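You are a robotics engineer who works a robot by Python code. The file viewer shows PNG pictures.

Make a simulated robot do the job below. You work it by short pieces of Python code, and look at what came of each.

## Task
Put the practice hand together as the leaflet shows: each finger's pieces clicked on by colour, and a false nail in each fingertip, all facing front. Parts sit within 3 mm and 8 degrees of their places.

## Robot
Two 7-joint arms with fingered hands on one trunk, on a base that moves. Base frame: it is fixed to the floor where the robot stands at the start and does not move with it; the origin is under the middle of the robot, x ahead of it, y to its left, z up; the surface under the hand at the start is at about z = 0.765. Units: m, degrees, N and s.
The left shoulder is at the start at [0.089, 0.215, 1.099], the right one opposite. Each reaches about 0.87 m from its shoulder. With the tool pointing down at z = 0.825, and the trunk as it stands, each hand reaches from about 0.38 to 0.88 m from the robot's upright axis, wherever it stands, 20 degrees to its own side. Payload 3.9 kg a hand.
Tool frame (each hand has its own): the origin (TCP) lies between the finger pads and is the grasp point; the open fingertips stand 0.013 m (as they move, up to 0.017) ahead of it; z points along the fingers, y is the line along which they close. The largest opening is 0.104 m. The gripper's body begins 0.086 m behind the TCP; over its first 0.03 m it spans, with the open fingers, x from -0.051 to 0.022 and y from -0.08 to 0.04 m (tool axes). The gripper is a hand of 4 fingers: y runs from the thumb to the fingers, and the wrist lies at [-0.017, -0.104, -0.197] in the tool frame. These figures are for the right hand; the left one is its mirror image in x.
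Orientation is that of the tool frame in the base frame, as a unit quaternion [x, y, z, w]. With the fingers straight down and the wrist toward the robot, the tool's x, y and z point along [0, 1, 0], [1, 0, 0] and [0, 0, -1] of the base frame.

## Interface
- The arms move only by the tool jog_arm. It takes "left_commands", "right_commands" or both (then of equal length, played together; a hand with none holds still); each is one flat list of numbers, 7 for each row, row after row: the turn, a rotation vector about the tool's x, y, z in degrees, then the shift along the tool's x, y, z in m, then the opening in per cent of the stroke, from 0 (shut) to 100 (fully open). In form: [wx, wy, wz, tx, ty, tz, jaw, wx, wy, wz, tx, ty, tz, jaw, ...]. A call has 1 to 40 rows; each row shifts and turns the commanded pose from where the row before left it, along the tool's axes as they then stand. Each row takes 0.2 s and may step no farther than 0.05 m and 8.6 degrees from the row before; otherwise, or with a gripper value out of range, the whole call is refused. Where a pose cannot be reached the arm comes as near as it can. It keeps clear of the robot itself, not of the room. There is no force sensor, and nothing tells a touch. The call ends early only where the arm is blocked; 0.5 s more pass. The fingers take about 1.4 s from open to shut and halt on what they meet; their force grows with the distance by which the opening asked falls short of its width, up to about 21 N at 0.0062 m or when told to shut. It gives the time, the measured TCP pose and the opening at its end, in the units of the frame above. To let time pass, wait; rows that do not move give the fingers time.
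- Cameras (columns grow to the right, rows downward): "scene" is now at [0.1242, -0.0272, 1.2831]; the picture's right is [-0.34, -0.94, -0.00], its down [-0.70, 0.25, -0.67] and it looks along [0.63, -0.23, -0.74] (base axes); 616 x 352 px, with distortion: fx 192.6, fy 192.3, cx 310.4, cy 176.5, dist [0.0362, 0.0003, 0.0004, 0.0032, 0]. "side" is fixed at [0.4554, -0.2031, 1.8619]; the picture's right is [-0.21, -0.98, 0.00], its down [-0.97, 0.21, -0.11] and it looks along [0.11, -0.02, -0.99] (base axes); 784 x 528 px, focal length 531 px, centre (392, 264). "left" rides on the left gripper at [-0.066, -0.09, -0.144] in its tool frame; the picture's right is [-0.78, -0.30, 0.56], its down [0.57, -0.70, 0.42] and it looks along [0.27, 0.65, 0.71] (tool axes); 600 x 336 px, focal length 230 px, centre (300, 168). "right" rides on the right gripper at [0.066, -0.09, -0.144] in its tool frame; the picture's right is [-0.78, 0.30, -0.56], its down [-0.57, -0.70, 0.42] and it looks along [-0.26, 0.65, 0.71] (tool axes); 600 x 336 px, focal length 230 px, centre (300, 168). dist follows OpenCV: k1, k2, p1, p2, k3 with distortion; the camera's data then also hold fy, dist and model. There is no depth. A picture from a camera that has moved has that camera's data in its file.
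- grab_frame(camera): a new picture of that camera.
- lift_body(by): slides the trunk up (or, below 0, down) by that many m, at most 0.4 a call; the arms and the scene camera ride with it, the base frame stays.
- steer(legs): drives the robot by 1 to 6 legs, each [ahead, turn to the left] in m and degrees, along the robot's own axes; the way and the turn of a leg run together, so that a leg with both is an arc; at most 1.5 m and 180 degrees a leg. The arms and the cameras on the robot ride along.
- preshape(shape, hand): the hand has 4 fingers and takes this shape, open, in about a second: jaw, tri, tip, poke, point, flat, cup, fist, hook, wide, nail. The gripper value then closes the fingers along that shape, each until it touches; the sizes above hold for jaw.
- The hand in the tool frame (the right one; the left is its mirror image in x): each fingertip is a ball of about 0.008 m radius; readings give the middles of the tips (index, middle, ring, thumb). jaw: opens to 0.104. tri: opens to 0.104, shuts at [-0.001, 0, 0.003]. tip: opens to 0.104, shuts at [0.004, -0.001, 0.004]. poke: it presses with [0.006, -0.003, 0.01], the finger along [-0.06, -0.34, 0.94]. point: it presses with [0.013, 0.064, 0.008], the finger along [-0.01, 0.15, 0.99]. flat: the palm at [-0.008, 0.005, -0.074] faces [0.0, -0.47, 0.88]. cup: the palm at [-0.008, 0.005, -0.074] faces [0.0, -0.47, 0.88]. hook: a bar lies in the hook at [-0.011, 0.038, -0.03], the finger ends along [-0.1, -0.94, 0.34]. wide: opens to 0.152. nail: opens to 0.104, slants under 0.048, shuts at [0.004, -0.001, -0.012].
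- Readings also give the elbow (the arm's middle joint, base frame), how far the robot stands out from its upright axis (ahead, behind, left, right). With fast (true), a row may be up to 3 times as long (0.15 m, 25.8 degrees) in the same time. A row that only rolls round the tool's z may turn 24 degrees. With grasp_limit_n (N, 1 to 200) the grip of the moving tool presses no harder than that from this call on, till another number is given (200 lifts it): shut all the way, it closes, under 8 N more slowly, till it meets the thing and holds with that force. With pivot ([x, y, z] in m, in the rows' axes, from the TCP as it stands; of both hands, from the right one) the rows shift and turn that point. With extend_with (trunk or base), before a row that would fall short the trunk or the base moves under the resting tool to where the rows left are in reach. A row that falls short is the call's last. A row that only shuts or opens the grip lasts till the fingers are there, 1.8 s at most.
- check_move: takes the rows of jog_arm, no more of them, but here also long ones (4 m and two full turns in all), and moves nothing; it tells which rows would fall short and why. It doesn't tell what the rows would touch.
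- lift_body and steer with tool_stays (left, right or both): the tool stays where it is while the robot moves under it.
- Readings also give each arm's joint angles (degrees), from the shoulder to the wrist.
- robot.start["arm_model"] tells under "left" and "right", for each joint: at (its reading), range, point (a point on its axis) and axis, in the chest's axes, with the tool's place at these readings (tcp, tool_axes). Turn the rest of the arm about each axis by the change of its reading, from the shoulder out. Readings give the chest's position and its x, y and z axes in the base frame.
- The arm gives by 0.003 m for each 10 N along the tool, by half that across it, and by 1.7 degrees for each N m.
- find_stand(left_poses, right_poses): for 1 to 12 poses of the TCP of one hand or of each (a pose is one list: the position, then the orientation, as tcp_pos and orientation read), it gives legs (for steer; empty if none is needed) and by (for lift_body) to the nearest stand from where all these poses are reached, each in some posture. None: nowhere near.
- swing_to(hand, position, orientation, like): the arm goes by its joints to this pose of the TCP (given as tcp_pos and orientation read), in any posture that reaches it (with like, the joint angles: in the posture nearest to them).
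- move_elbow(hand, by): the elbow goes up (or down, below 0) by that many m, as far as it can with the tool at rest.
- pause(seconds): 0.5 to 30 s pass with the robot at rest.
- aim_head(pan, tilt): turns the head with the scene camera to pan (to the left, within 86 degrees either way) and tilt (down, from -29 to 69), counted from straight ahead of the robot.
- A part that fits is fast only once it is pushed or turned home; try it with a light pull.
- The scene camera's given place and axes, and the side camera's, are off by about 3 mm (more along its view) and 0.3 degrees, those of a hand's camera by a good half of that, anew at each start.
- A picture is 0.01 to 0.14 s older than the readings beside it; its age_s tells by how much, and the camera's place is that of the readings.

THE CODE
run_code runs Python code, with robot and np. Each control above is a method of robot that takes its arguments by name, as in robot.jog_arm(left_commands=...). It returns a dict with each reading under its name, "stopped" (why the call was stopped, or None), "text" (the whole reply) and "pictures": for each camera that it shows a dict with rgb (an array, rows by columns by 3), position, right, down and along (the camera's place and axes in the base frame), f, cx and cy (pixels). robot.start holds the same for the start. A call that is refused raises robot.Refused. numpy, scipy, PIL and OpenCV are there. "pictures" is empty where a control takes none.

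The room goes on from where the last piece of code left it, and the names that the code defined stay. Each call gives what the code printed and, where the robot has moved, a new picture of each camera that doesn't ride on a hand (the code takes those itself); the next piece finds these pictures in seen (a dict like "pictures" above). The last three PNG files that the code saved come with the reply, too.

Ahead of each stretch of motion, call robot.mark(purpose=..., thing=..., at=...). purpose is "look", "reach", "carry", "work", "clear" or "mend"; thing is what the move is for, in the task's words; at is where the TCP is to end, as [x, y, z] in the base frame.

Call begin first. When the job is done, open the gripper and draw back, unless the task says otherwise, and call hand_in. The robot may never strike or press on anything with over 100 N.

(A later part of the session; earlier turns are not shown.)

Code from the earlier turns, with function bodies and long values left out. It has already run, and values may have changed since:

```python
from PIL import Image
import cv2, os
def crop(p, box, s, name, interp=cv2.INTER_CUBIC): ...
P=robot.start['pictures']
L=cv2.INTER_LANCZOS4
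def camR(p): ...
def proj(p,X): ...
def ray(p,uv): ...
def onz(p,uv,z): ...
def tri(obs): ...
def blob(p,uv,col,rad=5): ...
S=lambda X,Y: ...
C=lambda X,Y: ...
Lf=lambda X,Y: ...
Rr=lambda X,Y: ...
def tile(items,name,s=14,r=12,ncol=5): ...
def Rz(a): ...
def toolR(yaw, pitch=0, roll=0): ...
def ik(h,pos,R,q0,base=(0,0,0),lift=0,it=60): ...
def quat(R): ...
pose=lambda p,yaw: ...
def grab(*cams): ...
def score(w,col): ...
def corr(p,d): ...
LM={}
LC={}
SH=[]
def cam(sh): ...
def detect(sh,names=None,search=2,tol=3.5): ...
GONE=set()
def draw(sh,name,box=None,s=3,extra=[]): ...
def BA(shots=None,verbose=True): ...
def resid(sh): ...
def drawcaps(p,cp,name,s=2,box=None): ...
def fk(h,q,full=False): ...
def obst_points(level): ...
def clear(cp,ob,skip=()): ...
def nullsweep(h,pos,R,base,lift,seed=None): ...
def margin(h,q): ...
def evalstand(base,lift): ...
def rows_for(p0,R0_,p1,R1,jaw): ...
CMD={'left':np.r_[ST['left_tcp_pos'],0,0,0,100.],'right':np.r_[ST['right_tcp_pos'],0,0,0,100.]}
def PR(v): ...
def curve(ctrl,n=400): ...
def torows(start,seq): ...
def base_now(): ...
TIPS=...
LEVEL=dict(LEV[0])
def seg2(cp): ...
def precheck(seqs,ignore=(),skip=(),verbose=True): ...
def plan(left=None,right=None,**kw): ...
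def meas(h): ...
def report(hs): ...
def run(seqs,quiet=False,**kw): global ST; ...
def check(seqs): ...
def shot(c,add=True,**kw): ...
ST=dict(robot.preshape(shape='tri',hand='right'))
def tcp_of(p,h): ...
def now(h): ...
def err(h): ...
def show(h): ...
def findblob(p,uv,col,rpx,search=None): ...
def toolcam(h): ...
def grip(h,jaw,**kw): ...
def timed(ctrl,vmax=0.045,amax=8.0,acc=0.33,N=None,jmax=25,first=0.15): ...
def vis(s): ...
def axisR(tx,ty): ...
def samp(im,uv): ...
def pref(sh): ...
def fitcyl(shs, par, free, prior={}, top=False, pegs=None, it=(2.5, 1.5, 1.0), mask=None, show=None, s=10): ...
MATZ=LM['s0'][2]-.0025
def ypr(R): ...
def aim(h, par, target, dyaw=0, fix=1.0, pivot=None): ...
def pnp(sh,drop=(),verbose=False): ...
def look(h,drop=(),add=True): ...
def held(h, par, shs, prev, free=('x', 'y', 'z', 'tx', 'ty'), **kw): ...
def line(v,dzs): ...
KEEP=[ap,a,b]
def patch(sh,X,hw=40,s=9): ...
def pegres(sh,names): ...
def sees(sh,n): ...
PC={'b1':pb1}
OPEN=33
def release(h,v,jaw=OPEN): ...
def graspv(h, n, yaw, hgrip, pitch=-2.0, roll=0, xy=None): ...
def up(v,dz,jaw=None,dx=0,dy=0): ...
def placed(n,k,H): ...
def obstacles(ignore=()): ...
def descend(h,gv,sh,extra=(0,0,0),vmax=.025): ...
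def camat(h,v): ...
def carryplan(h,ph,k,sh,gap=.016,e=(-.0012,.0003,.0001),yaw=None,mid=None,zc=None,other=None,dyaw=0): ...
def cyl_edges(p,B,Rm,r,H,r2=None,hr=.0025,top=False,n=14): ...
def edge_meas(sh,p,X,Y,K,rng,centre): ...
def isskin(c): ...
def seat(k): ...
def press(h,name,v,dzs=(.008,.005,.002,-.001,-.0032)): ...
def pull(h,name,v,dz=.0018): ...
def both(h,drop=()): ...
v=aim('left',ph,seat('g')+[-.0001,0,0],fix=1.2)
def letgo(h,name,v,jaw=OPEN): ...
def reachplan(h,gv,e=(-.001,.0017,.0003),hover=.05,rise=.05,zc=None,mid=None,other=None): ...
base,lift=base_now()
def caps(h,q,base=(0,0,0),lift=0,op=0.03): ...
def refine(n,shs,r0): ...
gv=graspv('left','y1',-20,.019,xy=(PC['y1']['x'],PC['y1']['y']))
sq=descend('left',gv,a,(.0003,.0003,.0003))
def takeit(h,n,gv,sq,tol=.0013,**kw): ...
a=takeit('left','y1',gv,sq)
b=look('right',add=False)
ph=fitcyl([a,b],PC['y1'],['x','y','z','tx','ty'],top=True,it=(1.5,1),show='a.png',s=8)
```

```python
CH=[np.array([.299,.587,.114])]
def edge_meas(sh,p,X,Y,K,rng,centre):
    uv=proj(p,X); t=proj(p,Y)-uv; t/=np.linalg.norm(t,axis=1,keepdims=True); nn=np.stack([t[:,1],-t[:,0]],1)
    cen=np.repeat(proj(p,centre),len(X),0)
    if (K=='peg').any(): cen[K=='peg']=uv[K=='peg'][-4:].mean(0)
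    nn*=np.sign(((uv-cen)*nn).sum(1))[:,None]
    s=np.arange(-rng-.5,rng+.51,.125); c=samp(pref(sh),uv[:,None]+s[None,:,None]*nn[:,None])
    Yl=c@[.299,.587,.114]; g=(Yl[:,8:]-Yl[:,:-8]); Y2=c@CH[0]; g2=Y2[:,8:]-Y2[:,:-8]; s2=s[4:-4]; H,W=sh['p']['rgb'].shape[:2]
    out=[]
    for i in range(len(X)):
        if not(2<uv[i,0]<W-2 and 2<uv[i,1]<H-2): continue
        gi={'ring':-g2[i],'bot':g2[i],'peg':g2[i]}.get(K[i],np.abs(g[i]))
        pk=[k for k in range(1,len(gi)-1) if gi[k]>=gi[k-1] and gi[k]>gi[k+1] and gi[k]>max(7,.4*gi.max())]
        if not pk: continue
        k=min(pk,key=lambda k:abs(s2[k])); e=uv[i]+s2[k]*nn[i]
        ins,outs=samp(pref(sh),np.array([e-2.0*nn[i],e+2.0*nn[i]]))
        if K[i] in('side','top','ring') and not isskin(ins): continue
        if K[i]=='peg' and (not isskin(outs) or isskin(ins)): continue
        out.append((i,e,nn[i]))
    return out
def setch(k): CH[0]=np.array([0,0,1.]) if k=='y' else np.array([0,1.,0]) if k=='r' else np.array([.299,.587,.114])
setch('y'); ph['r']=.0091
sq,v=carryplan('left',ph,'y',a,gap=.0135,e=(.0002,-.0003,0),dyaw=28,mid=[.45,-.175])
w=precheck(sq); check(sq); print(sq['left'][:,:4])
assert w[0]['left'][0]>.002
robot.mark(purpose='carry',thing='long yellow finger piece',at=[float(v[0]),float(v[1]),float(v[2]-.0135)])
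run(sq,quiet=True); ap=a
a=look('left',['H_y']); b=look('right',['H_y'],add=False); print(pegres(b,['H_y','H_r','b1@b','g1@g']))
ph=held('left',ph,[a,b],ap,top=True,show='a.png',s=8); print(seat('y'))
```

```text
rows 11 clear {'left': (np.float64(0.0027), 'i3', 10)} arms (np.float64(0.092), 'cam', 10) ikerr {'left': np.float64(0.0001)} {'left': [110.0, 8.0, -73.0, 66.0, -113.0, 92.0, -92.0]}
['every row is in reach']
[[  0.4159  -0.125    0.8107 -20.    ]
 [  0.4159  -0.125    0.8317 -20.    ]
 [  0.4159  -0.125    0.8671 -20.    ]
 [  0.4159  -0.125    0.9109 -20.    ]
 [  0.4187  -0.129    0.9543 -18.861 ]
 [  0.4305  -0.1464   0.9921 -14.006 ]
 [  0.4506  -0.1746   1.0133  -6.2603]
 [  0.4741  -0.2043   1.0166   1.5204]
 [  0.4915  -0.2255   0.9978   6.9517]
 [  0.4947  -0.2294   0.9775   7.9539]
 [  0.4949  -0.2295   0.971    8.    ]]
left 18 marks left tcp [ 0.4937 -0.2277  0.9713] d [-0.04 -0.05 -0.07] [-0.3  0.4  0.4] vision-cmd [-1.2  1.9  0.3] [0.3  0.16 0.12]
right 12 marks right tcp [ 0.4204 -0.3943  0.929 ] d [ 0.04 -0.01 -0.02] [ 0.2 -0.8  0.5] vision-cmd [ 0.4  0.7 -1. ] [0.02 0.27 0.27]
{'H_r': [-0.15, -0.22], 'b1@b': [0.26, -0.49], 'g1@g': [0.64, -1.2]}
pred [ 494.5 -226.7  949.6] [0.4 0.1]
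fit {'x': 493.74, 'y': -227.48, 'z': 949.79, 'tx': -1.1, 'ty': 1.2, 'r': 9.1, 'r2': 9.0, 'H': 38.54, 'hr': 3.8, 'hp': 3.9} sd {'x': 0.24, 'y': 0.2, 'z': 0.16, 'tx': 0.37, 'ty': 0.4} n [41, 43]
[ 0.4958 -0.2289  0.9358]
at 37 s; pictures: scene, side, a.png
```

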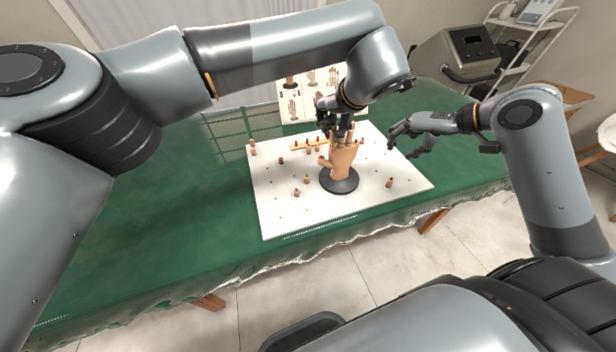

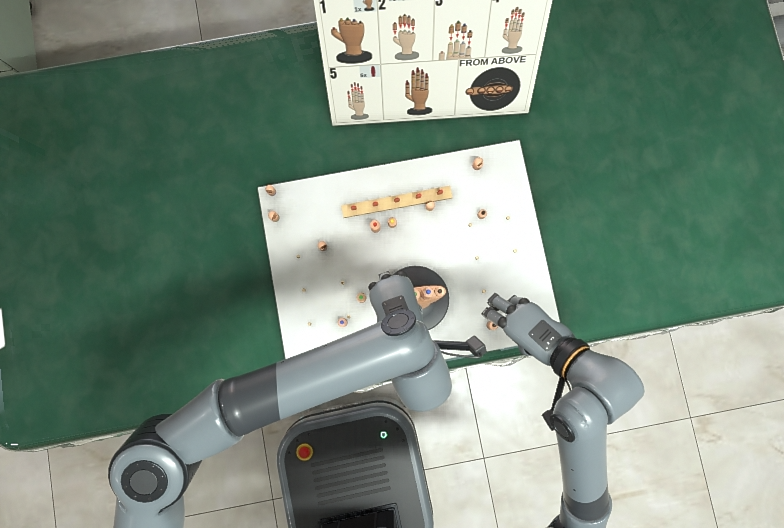

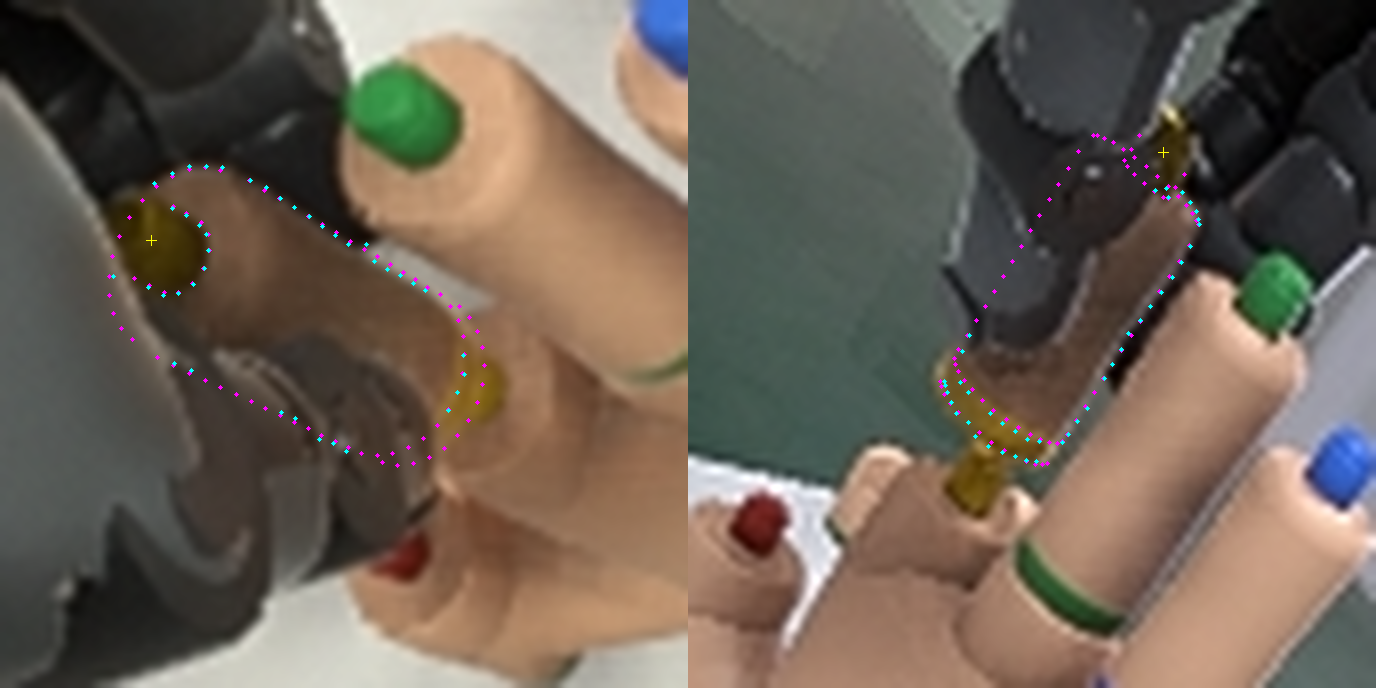

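```python
def fitpress(h,name,k,ph,a,fix=0.5,off=(-.0002,-.0002,0),drop=None,top=True,over=.0032):
    s=seat(k)+np.array(off); v=aim(h,ph,s,fix=fix); g0=ph['z']-s[2]
    dz=[max(g0-.0015,.0105)]+[x for x in(.0095,.007,.004,.001,-.0015)]+[-over]
    press(h,name,v,dz); drop=drop or ['H_'+k]
    a2,b2=both(h,drop); p2=held(h,ph,[a2,b2],a,top=top,it=(1.5,1)); ims=[b2]
    ok=False; a3=a2
    if abs(p2['z']-s[2])<.0009:
        pull(h,name,v); a3,b3=both(h,drop); p3=held(h,p2,[a3,b3],a2,top=top,it=(1.5,1)); ims.append(b3)
        lag=a3['t'][2]-a2['t'][2]; ok=abs(p3['z']-p2['z'])<.0007 and lag<.0013; print('rose under the pull mm: piece',round((p3['z']-p2['z'])*1e3,2),'hand',round(lag*1e3,2))
    Image.fromarray(np.hstack([patch(x,seat(k)+[0,0,.012],32,7) for x in ims+[a3]])).save('a.png'); print('seat',seat(k),'OK' if ok else 'NOT OK')
    return v,ok
ph['x']+=.0002; ph['y']+=.0002
v,ok=fitpress('left','long yellow finger piece','y',ph,a,off=(-.0003,-.0002,0))
```

```text
left 15 marks left tcp [ 0.4949 -0.2303  0.9592] d [-0.03 -0.01 -0.01] [ 0.4 -0.   0.9] vision-cmd [-1.2  1.3  5.4] [-0.17 -0.07  0.17]
right 12 marks right tcp [ 0.4196 -0.394   0.9295] d [ 0.05 -0.01 -0.1 ] [ 0.9 -0.6  0.6] vision-cmd [-0.4  1.  -0.5] [0.01 0.21 0.29]
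pred [ 495.5 -229.9  937.7] [-1.   0.4]
fit {'x': 495.67, 'y': -228.72, 'z': 937.14, 'tx': -0.6, 'ty': 1.5, 'r': 9.1, 'r2': 9.0, 'H': 38.54, 'hr': 3.8, 'hp': 3.9} sd {'x': 0.18, 'y': 0.17, 'z': 0.17, 'tx': 0.35, 'ty': 0.35} n [39, 42]
seat [ 0.4958 -0.2289  0.9358] NOT OK
at 39 s; pictures: scene, side, a.png
```

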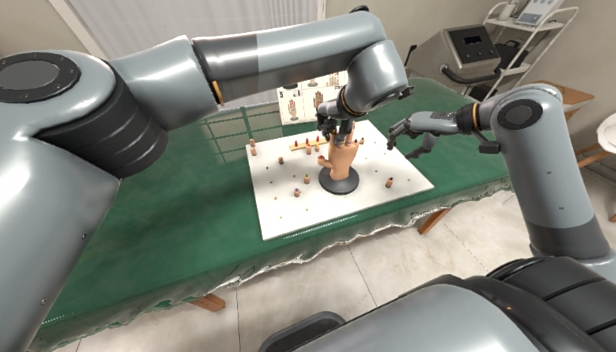

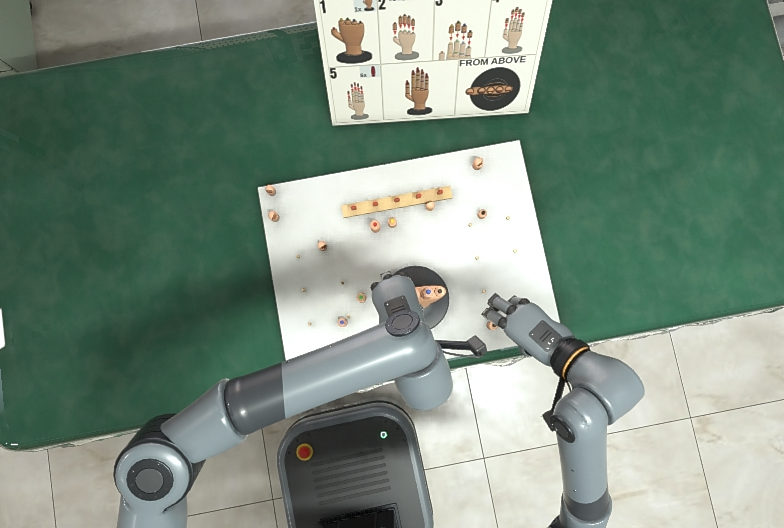

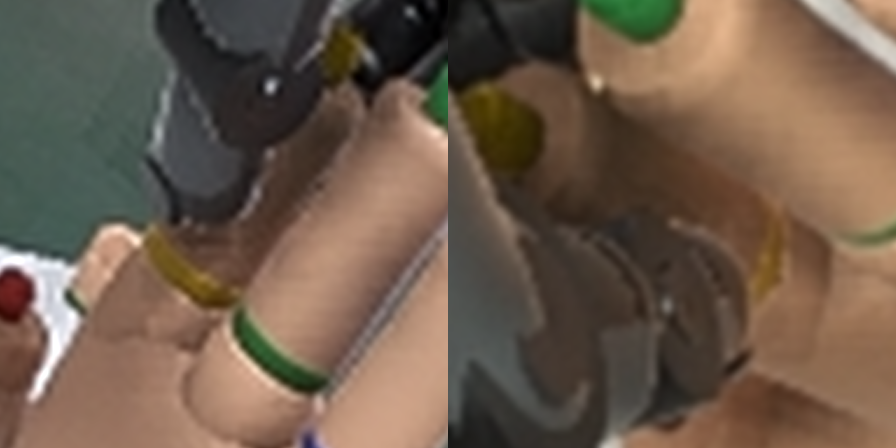

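```python
def circ(c,r,n=24): return np.array([[c[0]+r*np.cos(t),c[1]+r*np.sin(t),c[2]] for t in np.linspace(0,2*np.pi,n,endpoint=False)])
def overlay(sh,X,pts,hw=24,s=10):
    im=patch(sh,X,hw,s).copy(); c0=proj(cam(sh),X)[0]
    for P_,col in pts:
        for uv in proj(cam(sh),P_): cv2.circle(im,(int((uv[0]-c0[0]+hw)*s),int((uv[1]-c0[1]+hw)*s)),1+(s>6),col,-1)
    return im
def grid(ims,name,ncol=3):
    ims=list(ims); sz=max(i.shape[0] for i in ims); ims=[cv2.resize(i,(sz,sz)) for i in ims]
    while len(ims)%ncol: ims.append(ims[0]*0)
    Image.fromarray(np.vstack([np.hstack(ims[i:i+ncol]) for i in range(0,len(ims),ncol)])).save(name)
print([(i,s['cam'],np.round(np.linalg.norm(s['p']['position']-LM['H_y']),2)) for i,s in enumerate(SH)])
c=seat('y'); pts_=[(circ(c,.0035,16),(255,0,255)),(circ(c+[0,0,.008],.0022,12),(0,0,255)),(circ(c,.0085),(0,255,255))]
sel=[s for s in SH if s['cam'] in('left','right') and np.all(np.abs(proj(cam(s),c)[0]-[300,168])<[290,165])]
print([SH.index(s) if False else [i for i,t_ in enumerate(SH) if t_ is s][0] for s in sel])
ims=[]
for s in sel:
    z=(camR(cam(s))@(c-s['p']['position']))[2]; hw=int(np.clip(.02*230/z,12,120)); ims.append(overlay(s,c,pts_,hw,max(2,round(180/hw))))
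grid(ims,'a.png',4)
```

```text
[(0, 'scene', np.float64(0.54)), (1, 'right', np.float64(0.37)), (2, 'left', np.float64(0.39)), (3, 'side', np.float64(0.92)), (4, 'left', np.float64(0.15)), (5, 'right', np.float64(0.28)), (6, 'left', np.float64(0.12)), (7, 'left', np.float64(0.12)), (8, 'left', np.float64(0.24)), (9, 'right', np.float64(0.3)), (10, 'left', np.float64(0.23)), (11, 'left', np.float64(0.08)), (12, 'left', np.float64(0.05)), (13, 'left', np.float64(0.23)), (14, 'right', np.float64(0.3)), (15, 'left', np.float64(0.23)), (16, 'left', np.float64(0.21)), (17, 'right', np.float64(0.3)), (18, 'left', np.float64(0.21))]
[1, 5, 8, 9, 10, 11, 13, 14, 15, 16, 17, 18]
at 39 s; pictures: a.png
```

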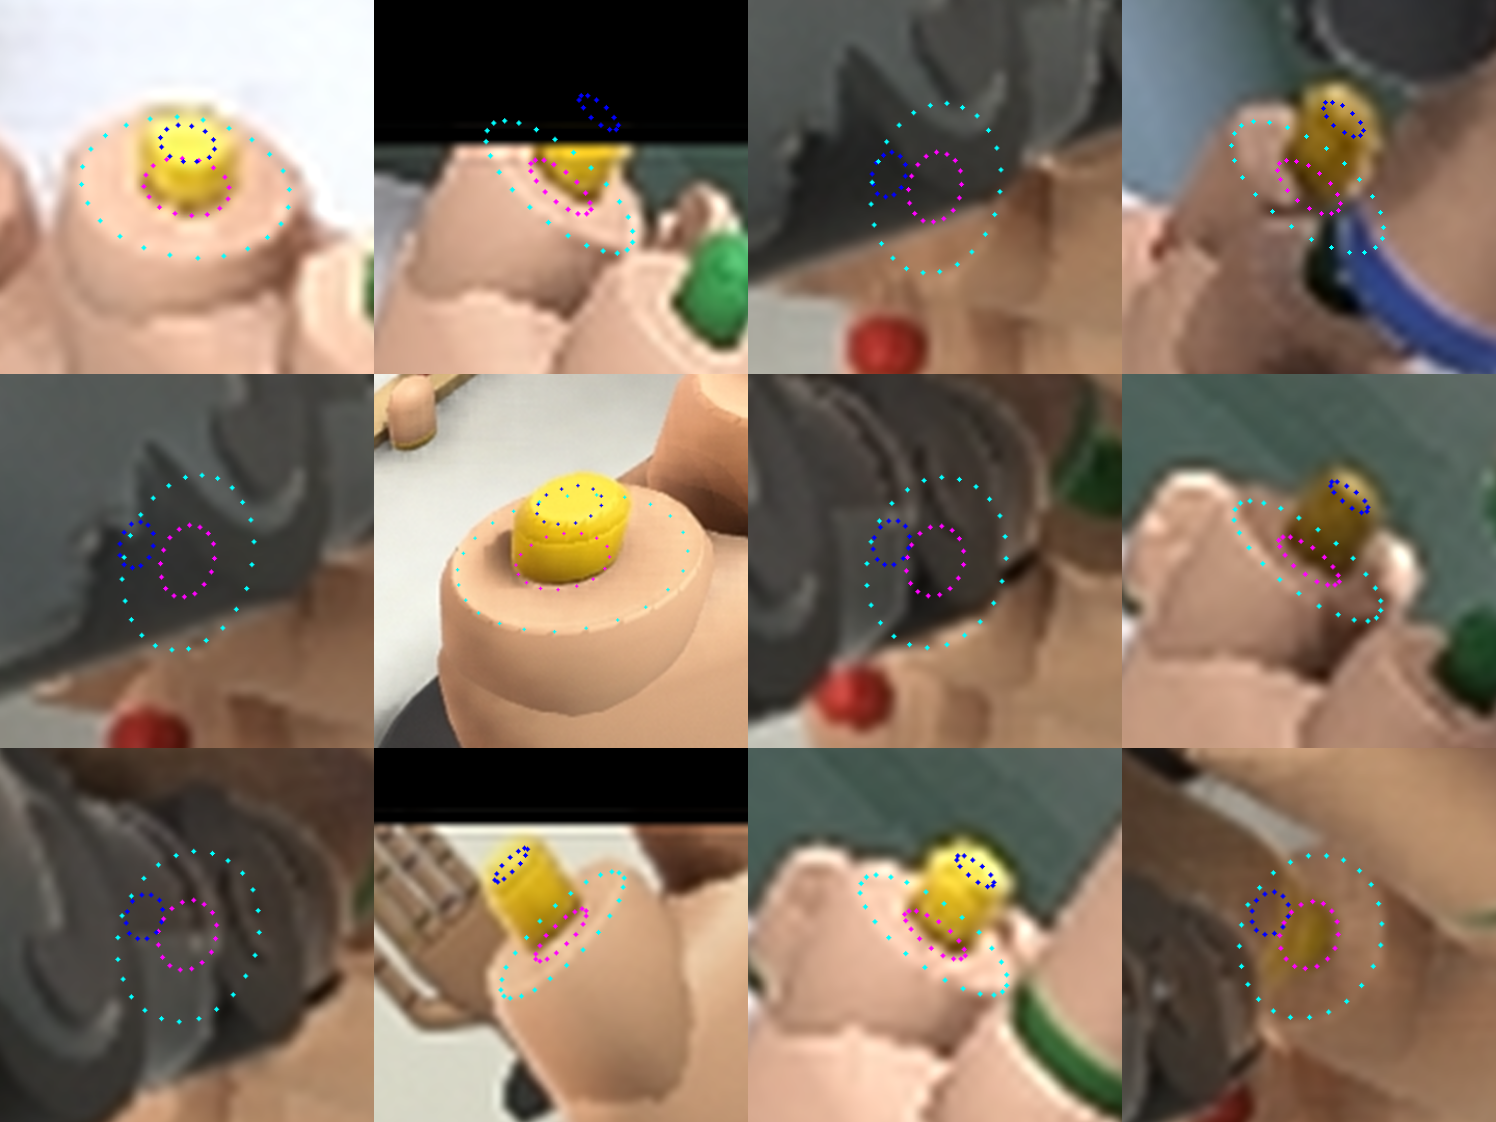

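```python
LM['H_y'][2]+=.001
for s in SH: s['obs'].pop('H_y',None)
a2=KEEP[-2]; v=up(v,.0017)
pull('left','long yellow finger piece',v); a3,b3=both('left',['H_y'])
print('hand rose',(a3['t'][2]-a2['t'][2])*1e3)
p3=held('left',ph,[a3,b3],a,top=True,it=(1.5,1),show='a.png',s=8)
```

```text
left 16 marks left tcp [ 0.4952 -0.2301  0.96  ] d [0.07 0.06 0.01] [-0.  -0.2  1.3] vision-cmd [-0.9  1.5 -0.5] [-0.01  0.16  0.04]
right 12 marks right tcp [ 0.4203 -0.3945  0.9289] d [ 0.07 -0.09 -0.12] [ 0.1 -0.6  0.9] vision-cmd [ 0.3  0.5 -1.1] [0.05 0.3  0.24]
hand rose 0.7755752393796556
pred [ 495.7 -229.6  938.5] [-0.8  0.6]
fit {'x': 495.15, 'y': -228.26, 'z': 937.1, 'tx': -0.1, 'ty': 2.4, 'r': 9.1, 'r2': 9.0, 'H': 38.54, 'hr': 3.8, 'hp': 3.9} sd {'x': 0.19, 'y': 0.15, 'z': 0.16, 'tx': 0.3, 'ty': 0.36} n [47, 42]
at 40 s; pictures: scene, side, a.png
```

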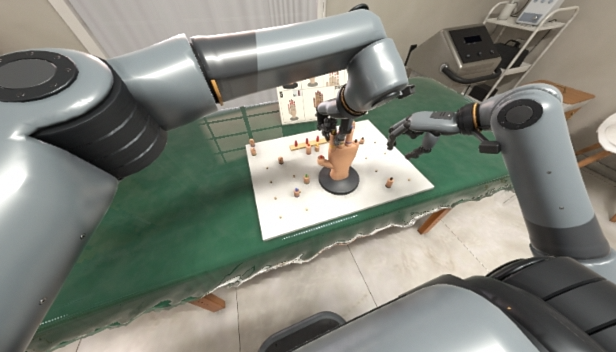

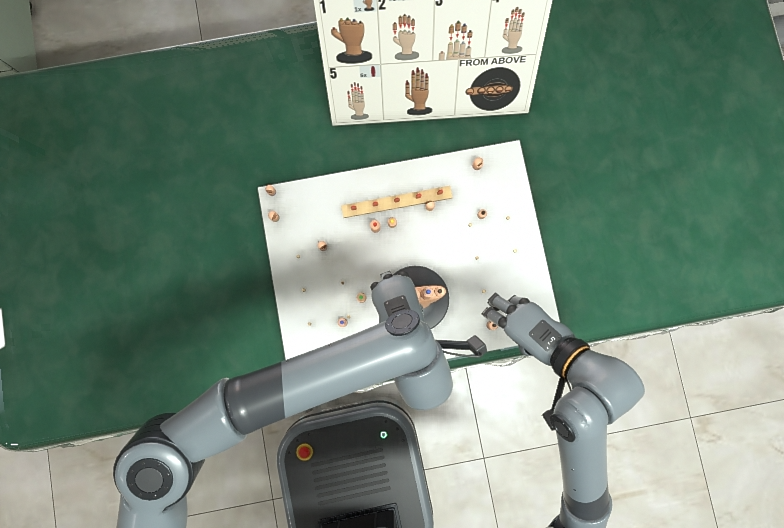

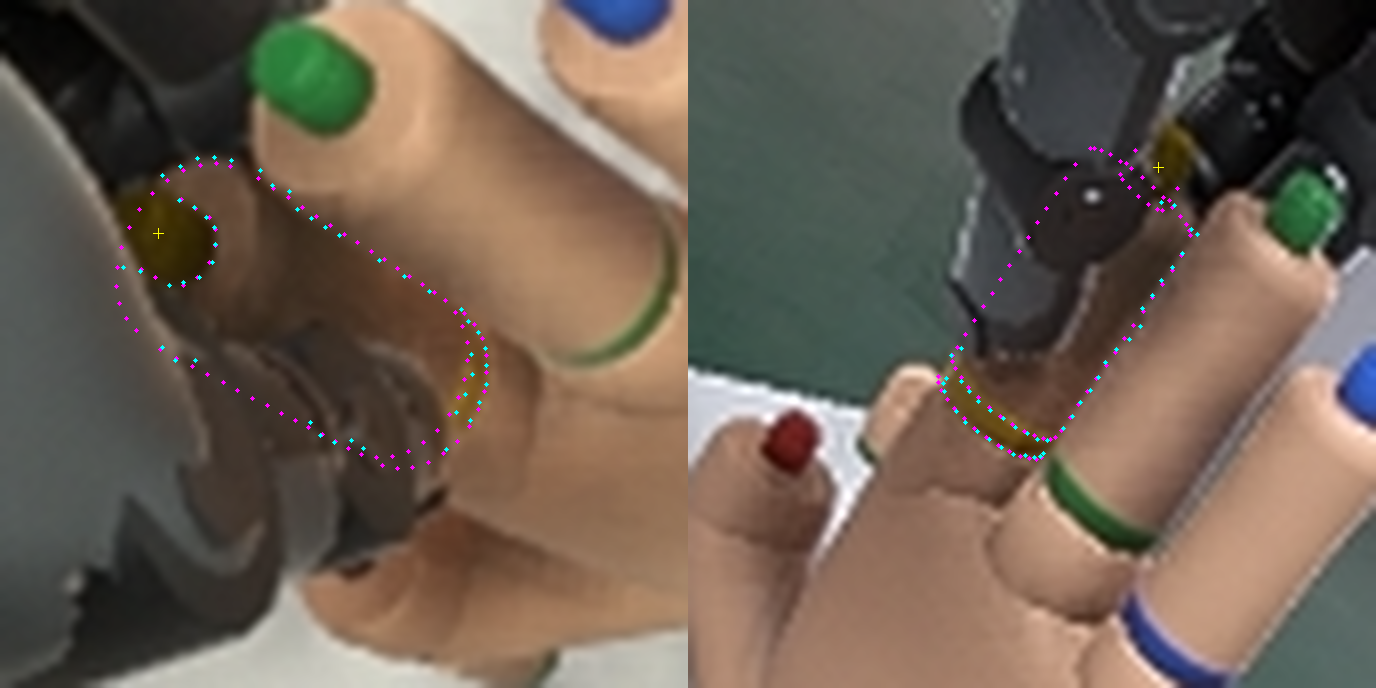

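```python
run({'left':line(v,[.0032])},quiet=True); a4,b4=both('left',['H_y'])
print('hand rose',(a4['t'][2]-a3['t'][2])*1e3)
p4=held('left',p3,[a4,b4],a3,top=True,it=(1.5,1))
```

```text
left 16 marks left tcp [ 0.4953 -0.2301  0.96  ] d [ 0.09  0.09 -0.03] [-0.1 -0.1  1.4] vision-cmd [-0.9  1.5 -1.9] [0.01 0.17 0.07]
right 12 marks right tcp [ 0.4202 -0.3944  0.9292] d [ 0.07 -0.07 -0.13] [ 0.1 -0.7  0.8] vision-cmd [ 0.2  0.6 -0.8] [0.02 0.28 0.23]
hand rose 0.07827430705908967
pred [ 495.2 -228.3  937.2] [-0.1  2.4]
fit {'x': 494.87, 'y': -228.33, 'z': 937.25, 'tx': -0.2, 'ty': 2.7, 'r': 9.1, 'r2': 9.0, 'H': 38.54, 'hr': 3.8, 'hp': 3.9} sd {'x': 0.19, 'y': 0.15, 'z': 0.15, 'tx': 0.28, 'ty': 0.34} n [48, 47]
at 40 s; pictures: scene, side
```

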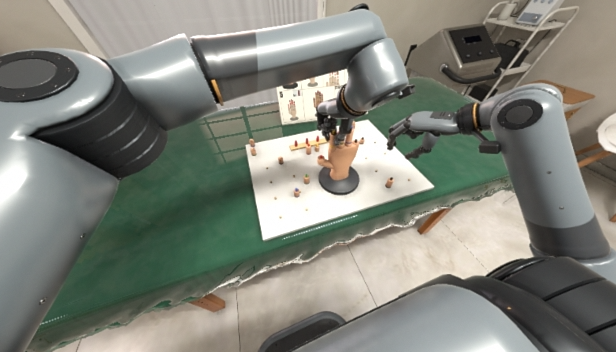

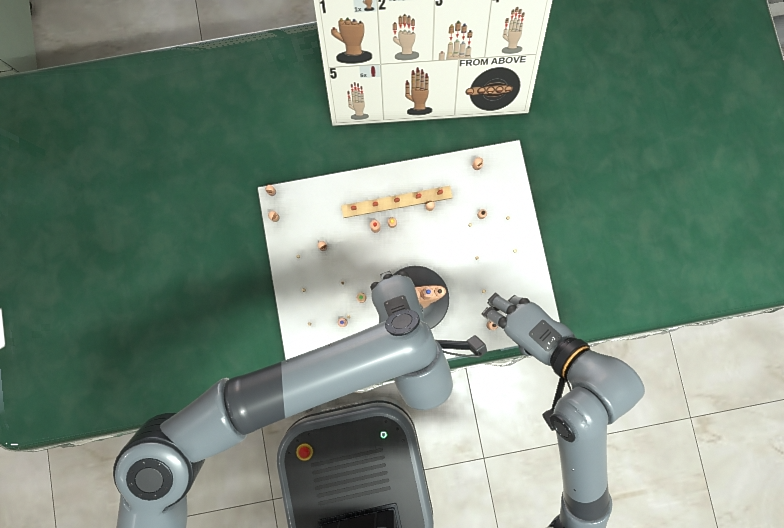

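```python
for n in ['n0','n1','n2','n3','n4']: print(n,LM[n])
def nailpts(c,z0,z1,w):
    u=Rz(-1.3)@[0,1,0]; return np.array([[*(c+u*s*w/2)[:2],z] for s in(-1,1) for z in np.arange(z0,z1-.004,.002)]+[[c[0],c[1],z] for z in np.arange(z0,z1+1e-6,.005)])
sel=[(SH[6],'n0'),(SH[6],'n1'),(SH[4],'n2'),(SH[12],'n0'),(SH[12],'n2'),(SH[11],'n3'),(SH[5],'n2'),(SH[16],'n0'),(SH[16],'n2')]
grid([overlay(s,LM[n],[(nailpts(LM[n],.785,.815,.012),(0,255,255))],26,9) for s,n in sel],'a.png')
```

```text
n0 [ 0.7016 -0.1798  0.8023]
n1 [ 0.7004 -0.2247  0.8024]
n2 [ 0.6993 -0.2695  0.8023]
n3 [ 0.6985 -0.3145  0.8016]
n4 [ 0.6975 -0.3595  0.8014]
at 40 s; pictures: a.png
```

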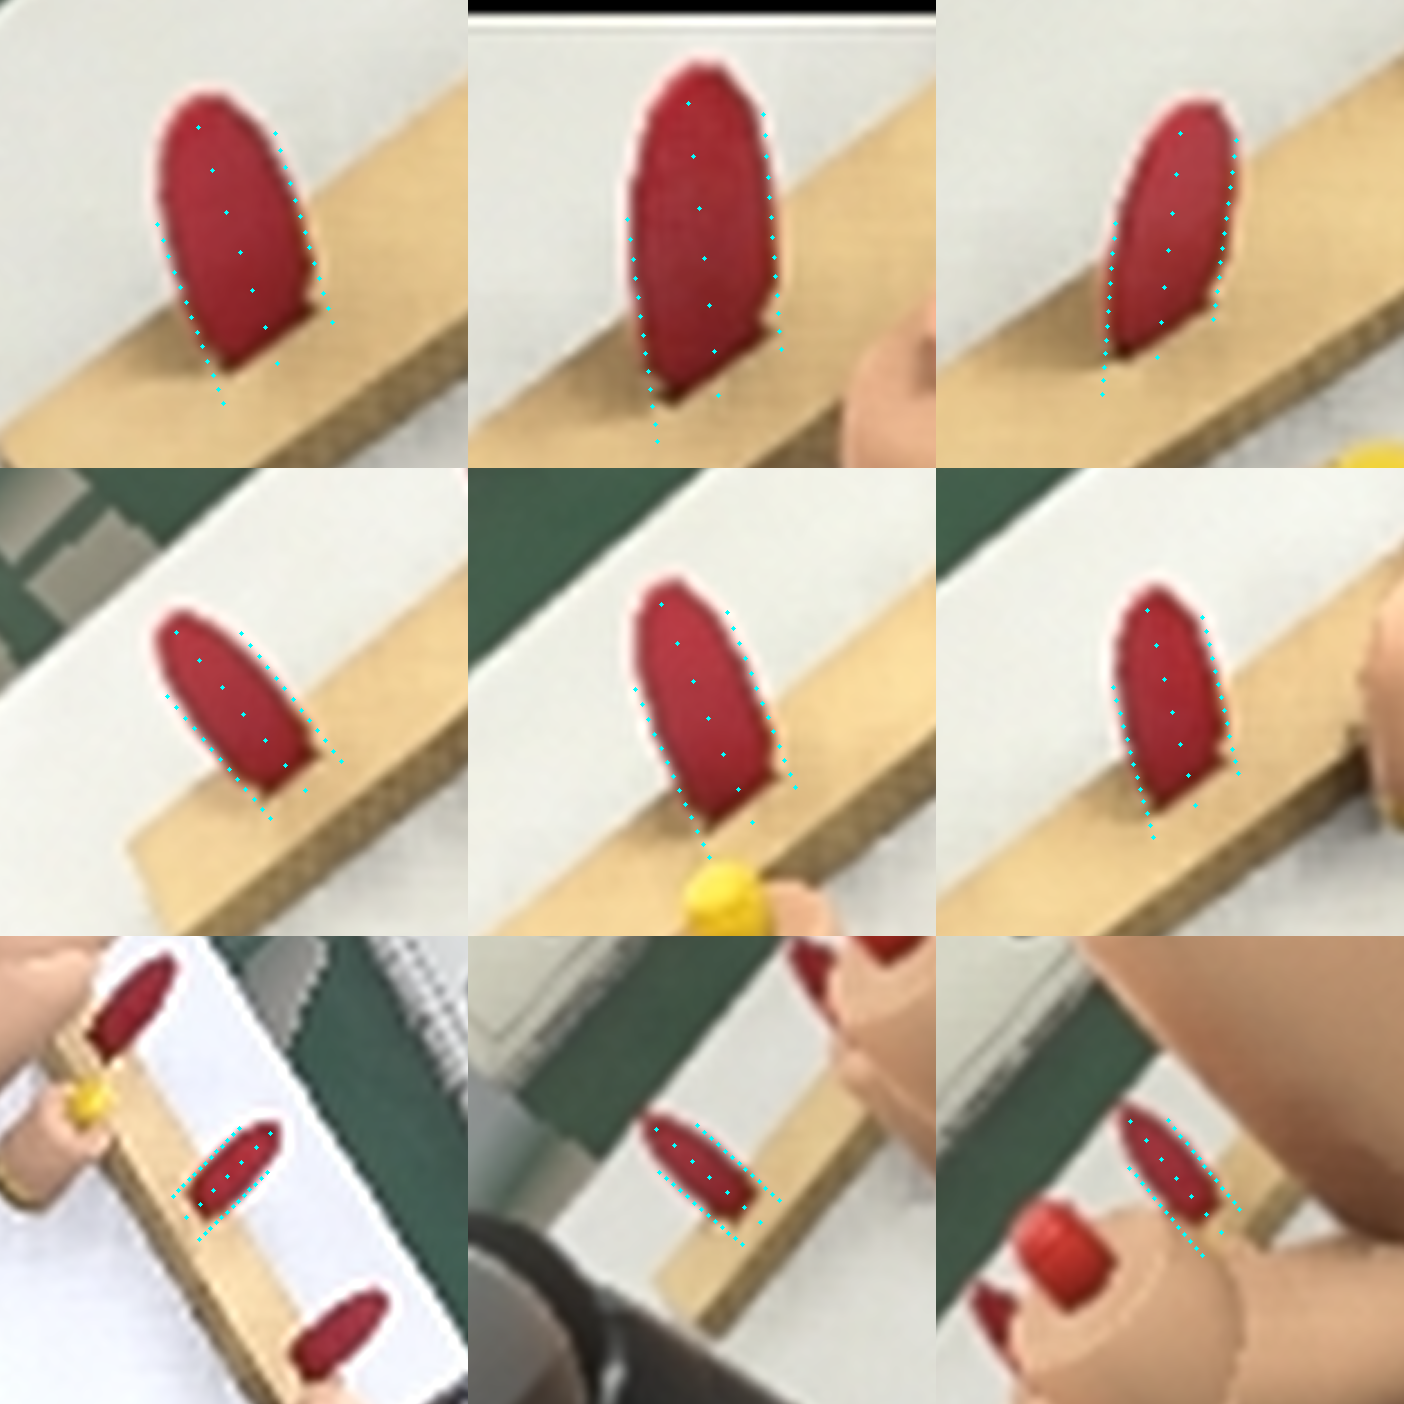

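```python
RADS={'r':.010,'k':.0088}
def obstacles(ignore=()):
    o=[obst_points(LEVEL)]
    for n in LM:
        if n in GONE or n in ignore or n[0] in 'Hs' or '@' in n: continue
        if n[0]=='n':
            o.append([[LM[n][0]+(z-.803)*.06,LM[n][1]+s*w,z,.002] for z,w in((.79,.0035),(.795,.004),(.80,.004),(.805,.004),(.81,.003),(.814,.002),(.8168,.0005)) for s in(-1,0,1)])
        else:
            top=LM[n][2]-.0039; rr=RADS.get(n[0],.009)
            o.append([[*LM[n][:2],z,rr] for z in np.arange(top-rr,MATZ,-.004)]+[[*LM[n][:2],top+.0045,.004]]+[[*(LM[n][:2]+(rr-.002)*np.array([np.cos(t),np.sin(t)])),top-.002,.002] for t in np.arange(0,6.28,.4)])
    for n,c in TIPS.items():
        if n not in GONE and n not in ignore: o.append([[*c,z,.009] for z in (MATZ+.006,MATZ+.012,MATZ+.018)])
    o.append([[LM['H_g'][0]+.055*np.cos(a),LM['H_g'][1]-.008+.055*np.sin(a),MATZ+.002,.011] for a in np.arange(0,6.28,.2)])
    return np.vstack(o)
LEVEL['y']=.0385
def scan(h,n,yaws,hg,jaw,base=None,lift=None,xy=None,seed=None,**kw):
    if base is None: base,lift=base_now()
    ob=obstacles([n])
    for yaw in yaws:
        g=graspv(h,n,yaw,hg,xy=xy,**kw); q=np.array(seed if seed is not None else ST[h+'_joint angles'],float)
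        for t in np.linspace(.15,1,7): q,e=ik(h,*PR(CMD[h]+(g-CMD[h])*t),q,base,lift)
        cp=caps(h,q,base,lift,op=jaw*.00104)
        c1=clear(cp[:4],ob); c2=clear(cp[4:],ob)
        print(yaw,'ik',round(e,4),'margin',round(margin(h,q)),q.round(),'arm',round(c1[0]*1e3,1),c1[1],'hand',round(c2[0]*1e3,1),c2[1])
scan('left','r1',[-75,-60,-50,-40,-30,-20,-10,0,15,30],.027,25)
LEVEL['y']=0
```

```text
-75 ik 0.1827 margin 3 [ 103.   25. -109.   58.  -83.   19. -169.] arm 152.8 j7 hand 52.3 i3
-60 ik 0.0992 margin 3 [  97.   18. -101.   51.  -81.   28. -169.] arm 116.4 j7 hand 9.1 m3
-50 ik 0.0443 margin 3 [  94.   13.  -97.   45.  -81.   34. -169.] arm 93.6 j7 hand 11.2 m2
-40 ik 0.0032 margin 3 [  90.    6.  -85.   37.  -90.   41. -169.] arm 74.2 wrist hand 3.4 i3
-30 ik 0.0 margin 18 [  87.    4.  -74.   37. -109.   48. -154.] arm 57.3 wrist hand 0.3 m2
-20 ik 0.0 margin 25 [  90.    2.  -77.   36. -114.   52. -140.] arm 38.5 wrist hand 1.3 m2
-10 ik 0.0 margin 22 [  92.   -1.  -78.   33. -118.   57. -128.] arm 21.1 wrist hand 5.5 m2
0 ik 0.0 margin 16 [  94.   -7.  -79.   26. -119.   61. -120.] arm 7.1 wrist hand 2.8 i2
15 ik 0.0045 margin 3 [  96.  -20.  -54.    5. -144.   66. -114.] arm -3.1 wrist hand 6.3 i2
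30 ik 0.0235 margin 3 [  94.  -20.  -42.   10. -161.   76. -100.] arm -11.7 wrist hand 19.6 i2
at 40 s; pictures: none, as the robot has not moved
```

```python
letgo('left','long yellow finger piece',up(v,.0007)); placed('y1','y',.0385)
gv=graspv('left','r1',-10,.0265); gv[6]=23
c=CMD['left']; hv=up(gv,.045); hv[:3]-=[-.0012,.0012,0]
sq=plan(left=[up(c,.05),up(c,.07),[.60,-.205,1.03,-5,-2,0,25],up(hv,.10),hv])
w=precheck(sq); check(sq); print(precheck({'left':np.vstack([sq['left'][3:],timed([hv,gv])])},ignore=['r1'],verbose=False)); print(sq['left'][:,:3])
```

```text
rows 11 clear {'left': (np.float64(0.0064), 'th2', 0)} arms (np.float64(0.085), 'cam', 0) ikerr {'left': np.float64(0.0001)} {'left': [95.0, 1.0, -75.0, 35.0, -117.0, 61.0, -130.0]}
['every row is in reach']
({'left': (np.float64(0.0058), 'm2', 11)}, (np.float64(0.109), 'cam', 11), {'left': np.float64(0.0001335049285841569)})
[[ 0.4962 -0.2316  0.966 ]
 [ 0.4962 -0.2316  0.9873]
 [ 0.4979 -0.2311  1.0227]
 [ 0.5399 -0.2204  1.0296]
 [ 0.5828 -0.2111  1.025 ]
 [ 0.6201 -0.2097  1.0022]
 [ 0.642  -0.2141  0.9642]
 [ 0.6512 -0.2161  0.921 ]
 [ 0.6542 -0.2167  0.8852]
 [ 0.6547 -0.2169  0.8639]
 [ 0.6548 -0.2169  0.8572]]
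at 42 s; pictures: scene, side
```

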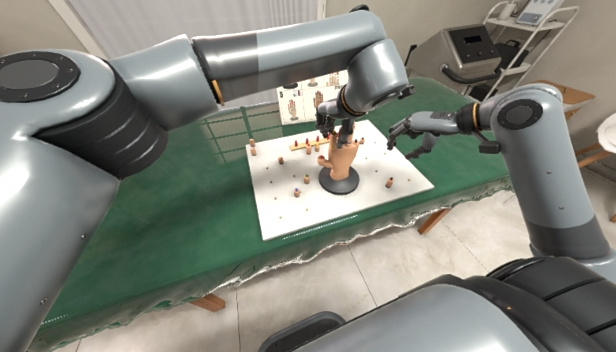

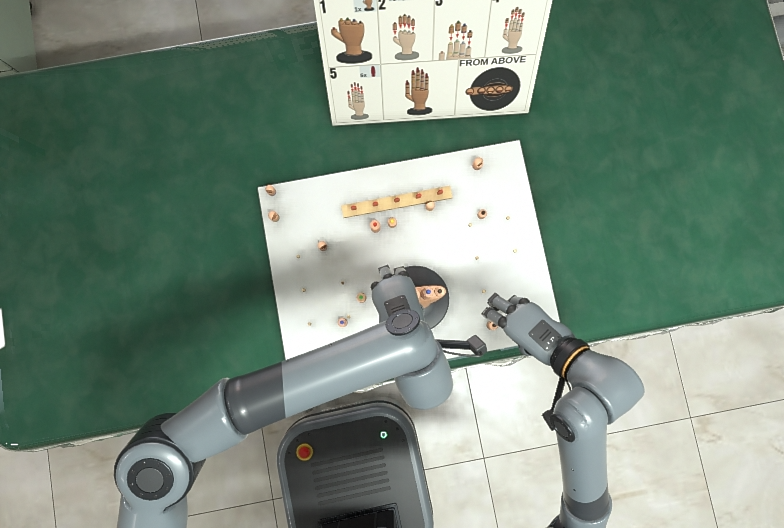

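```python
robot.mark(purpose='reach',thing='red thumb piece',at=[float(x) for x in gv[:3]])
run(sq); a=look('left'); b=look('right'); print(pegres(a,['r1','y2']),pegres(b,['y1@y','b1@b','g1@g']))
draw(a,'a.png',None,2); 
base,lift=base_now(); drawcaps(cam(b)|{'rgb':b['p']['rgb']},caps('left',ST['left_joint angles'],base,lift,op=.024),'b.png',4,(180,0,480,200))
```

```text
t 44.2 chest [-0.0, -0.0013, 1.0725]
left cmd [0.6548, -0.2169, 0.8572, -10.0, -2.0, 0.0, 23.0] meas-cmd mm [-0.7  0.7 -0.2] deg [-0.   -0.11  0.18] w 0.0228 q [95.1, 0.7, -75.4, 35.1, -116.7, 60.6, -129.2]
   tips [[-0.0088, 0.0205, 0.0037], [0.0105, 0.02, 0.0039], [0.0302, -0.0069, -0.054], [0.0001, -0.0212, 0.003]]
left 6 marks left tcp [ 0.653  -0.2159  0.8579] d [ 0.03 -0.08 -0.  ] [-1.9 -0.7  0. ] vision-cmd [-1.7  1.   0.6] [ 0.16 -0.13  0.16]
right 12 marks right tcp [ 0.4204 -0.3943  0.9291] d [ 0.08 -0.06 -0.11] [ 0.1 -0.7  0.8] vision-cmd [ 0.4  0.7 -0.9] [0.03 0.28 0.23]
{'y2': [0.04, 0.04]} {'y1@y': [0.66, -2.05], 'g1@g': [0.66, -1.35]}
at 44 s; pictures: scene, side, a.png, b.png
```

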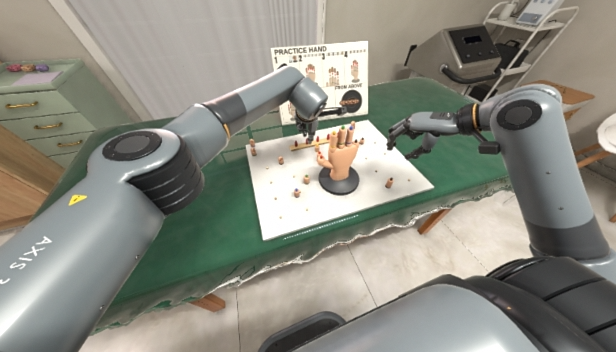

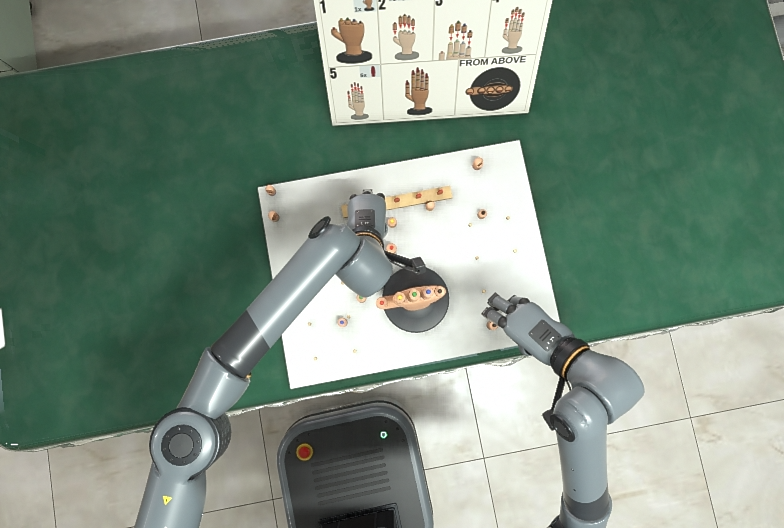

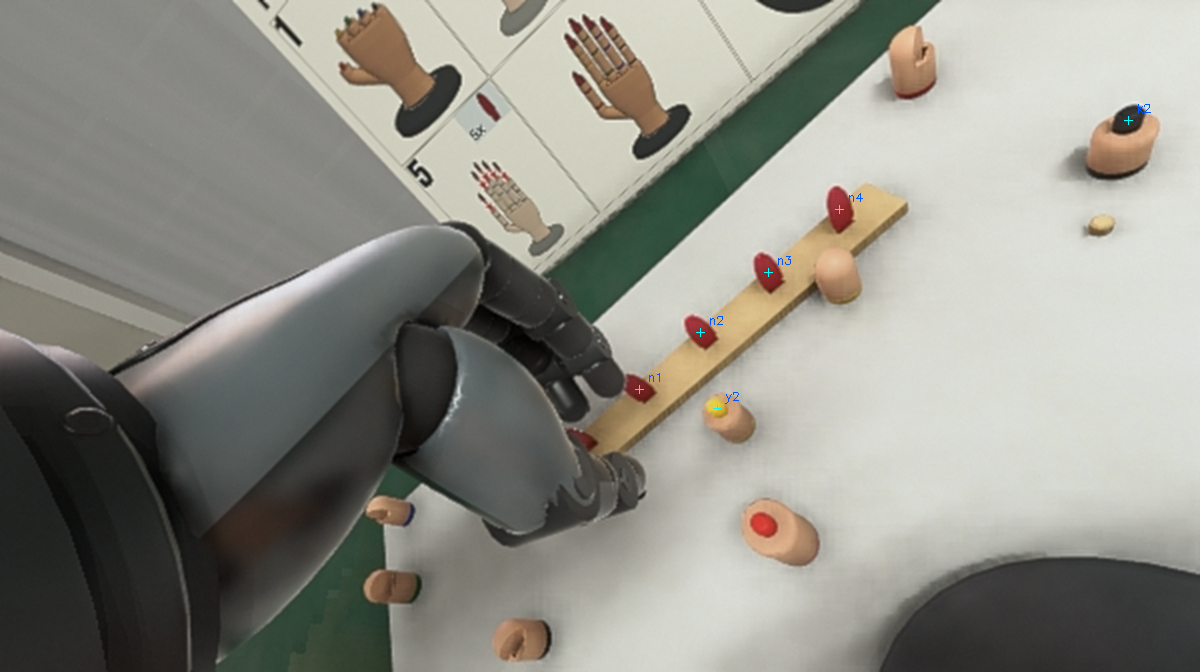

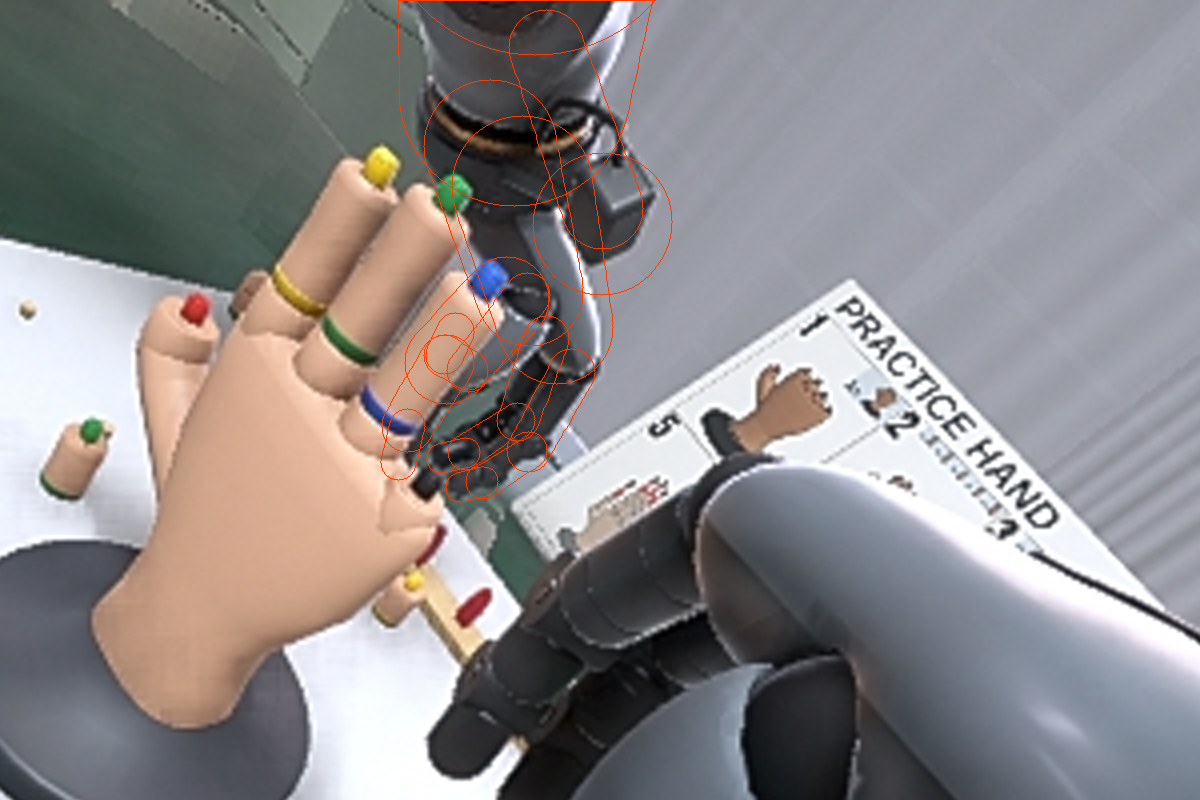

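```python
sd=shot('side',add=False,search=2,tol=3); print(resid(sd))
uvl=findblob(a['p'],(382,262),'r',6,2)[0]; uvs=findblob(sd['p'],(391,247),'r',2,3)[0]
X,res=tri([(cam(a),uvl),(cam(sd),uvs)]); print(X,res,onz(cam(a),uvl,.8205),onz(cam(sd),uvs,.8205))
for s in SH:
    if 'r1' in s['obs']: s['obs']['r1old']=s['obs'].pop('r1')
LM['r1old']=LM['r1'].copy(); LC['r1old']='r'; GONE.add('r1old')
LM['r1']=onz(cam(a),uvl,.8205); a['obs']['r1']=uvl
setch('r'); par=dict(PC['r1'],x=LM['r1'][0],y=LM['r1'][1]); PC['r1']=fitcyl([a],par,['x','y','tx','ty'],top=True,pegs=[uvl],show='a.png',s=8)
d=np.abs(sd['p']['rgb'].astype(int)-P['side']['rgb']).sum(2)
Image.fromarray(np.hstack([cv2.resize(x['rgb'][135:395,245:565],None,fx=2.4,fy=2.4,interpolation=L) for x in (P['side'],sd['p'])])).save('b.png')
def obstacles_(ignore=()): return obstacles(ignore)
scan('left','r1',[-90,-75,-60,-50,-40,-30,-20,-10],.020,30)
```

```text
{'H_r': [-0.1, 0.0], 'H_k': [-0.0, -0.1], 'y2': [0.0, -0.1], 'g2': [0.1, -0.1], 'b2': [-0.0, -0.1], 'k1': [-0.3, 0.0], 'k2': [-0.0, 0.0], 'n2': [0.2, 0.0], 'n3': [-0.1, 0.1], 'n4': [-0.1, 0.1], 's1': [0.0, -0.0], 's2': [0.0, 0.0], 's3': [0.0, -0.1], 's4': [-0.1, -0.0], 's5': [0.0, -0.1], 's6': [0.1, 0.0], 's7': [0.0, -0.1], 's8': [-0.1, -0.1], 'b1@b': [0.0, 0.0], 'g1@g': [-0.1, -0.0], 'y1@y': [0.0, 0.0]}
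[ 0.6028 -0.2376  0.8202] [ 0.0015 -0.0195 -0.0268  0.0514] [ 0.6027 -0.2376  0.8205] [ 0.6029 -0.2376  0.8205]
fit {'x': 602.9, 'y': -237.53, 'z': 782.3, 'tx': 0.1, 'ty': -0.3, 'r': 10.01, 'r2': 10.04, 'H': 34.4, 'hr': 3.8, 'hp': 3.9} sd {'x': 0.08, 'y': 0.09, 'tx': 0.19, 'ty': 0.18} n [73]
-90 ik 0.145 margin 3 [ 108.   21. -112.   68.  -89.   10. -169.] arm 71.6 j7 hand 46.6 i3
-75 ik 0.1378 margin 3 [ 101.   22. -103.   61.  -85.   23. -169.] arm 102.3 j7 hand 35.7 m3
-60 ik 0.0606 margin 3 [  96.   15.  -98.   54.  -83.   31. -169.] arm 66.3 j7 hand 13.7 i2
-50 ik 0.0071 margin 3 [  90.   10.  -87.   49.  -90.   39. -169.] arm 36.0 j7 hand 0.5 cam
-40 ik 0.0 margin 16 [  85.    7.  -75.   49. -110.   48. -156.] arm 27.8 j7 hand -13.2 cam
-30 ik 0.0 margin 29 [  88.    6.  -77.   50. -116.   51. -140.] arm 11.7 j7 hand -16.7 cama
-20 ik 0.0002 margin 27 [  90.    4.  -79.   49. -119.   56. -127.] arm -5.2 j7 hand -17.2 cama
-10 ik 0.0001 margin 23 [  92.    0.  -80.   46. -121.   61. -116.] arm -22.1 j7 hand -18.6 cam
at 44 s; pictures: a.png, b.png
```

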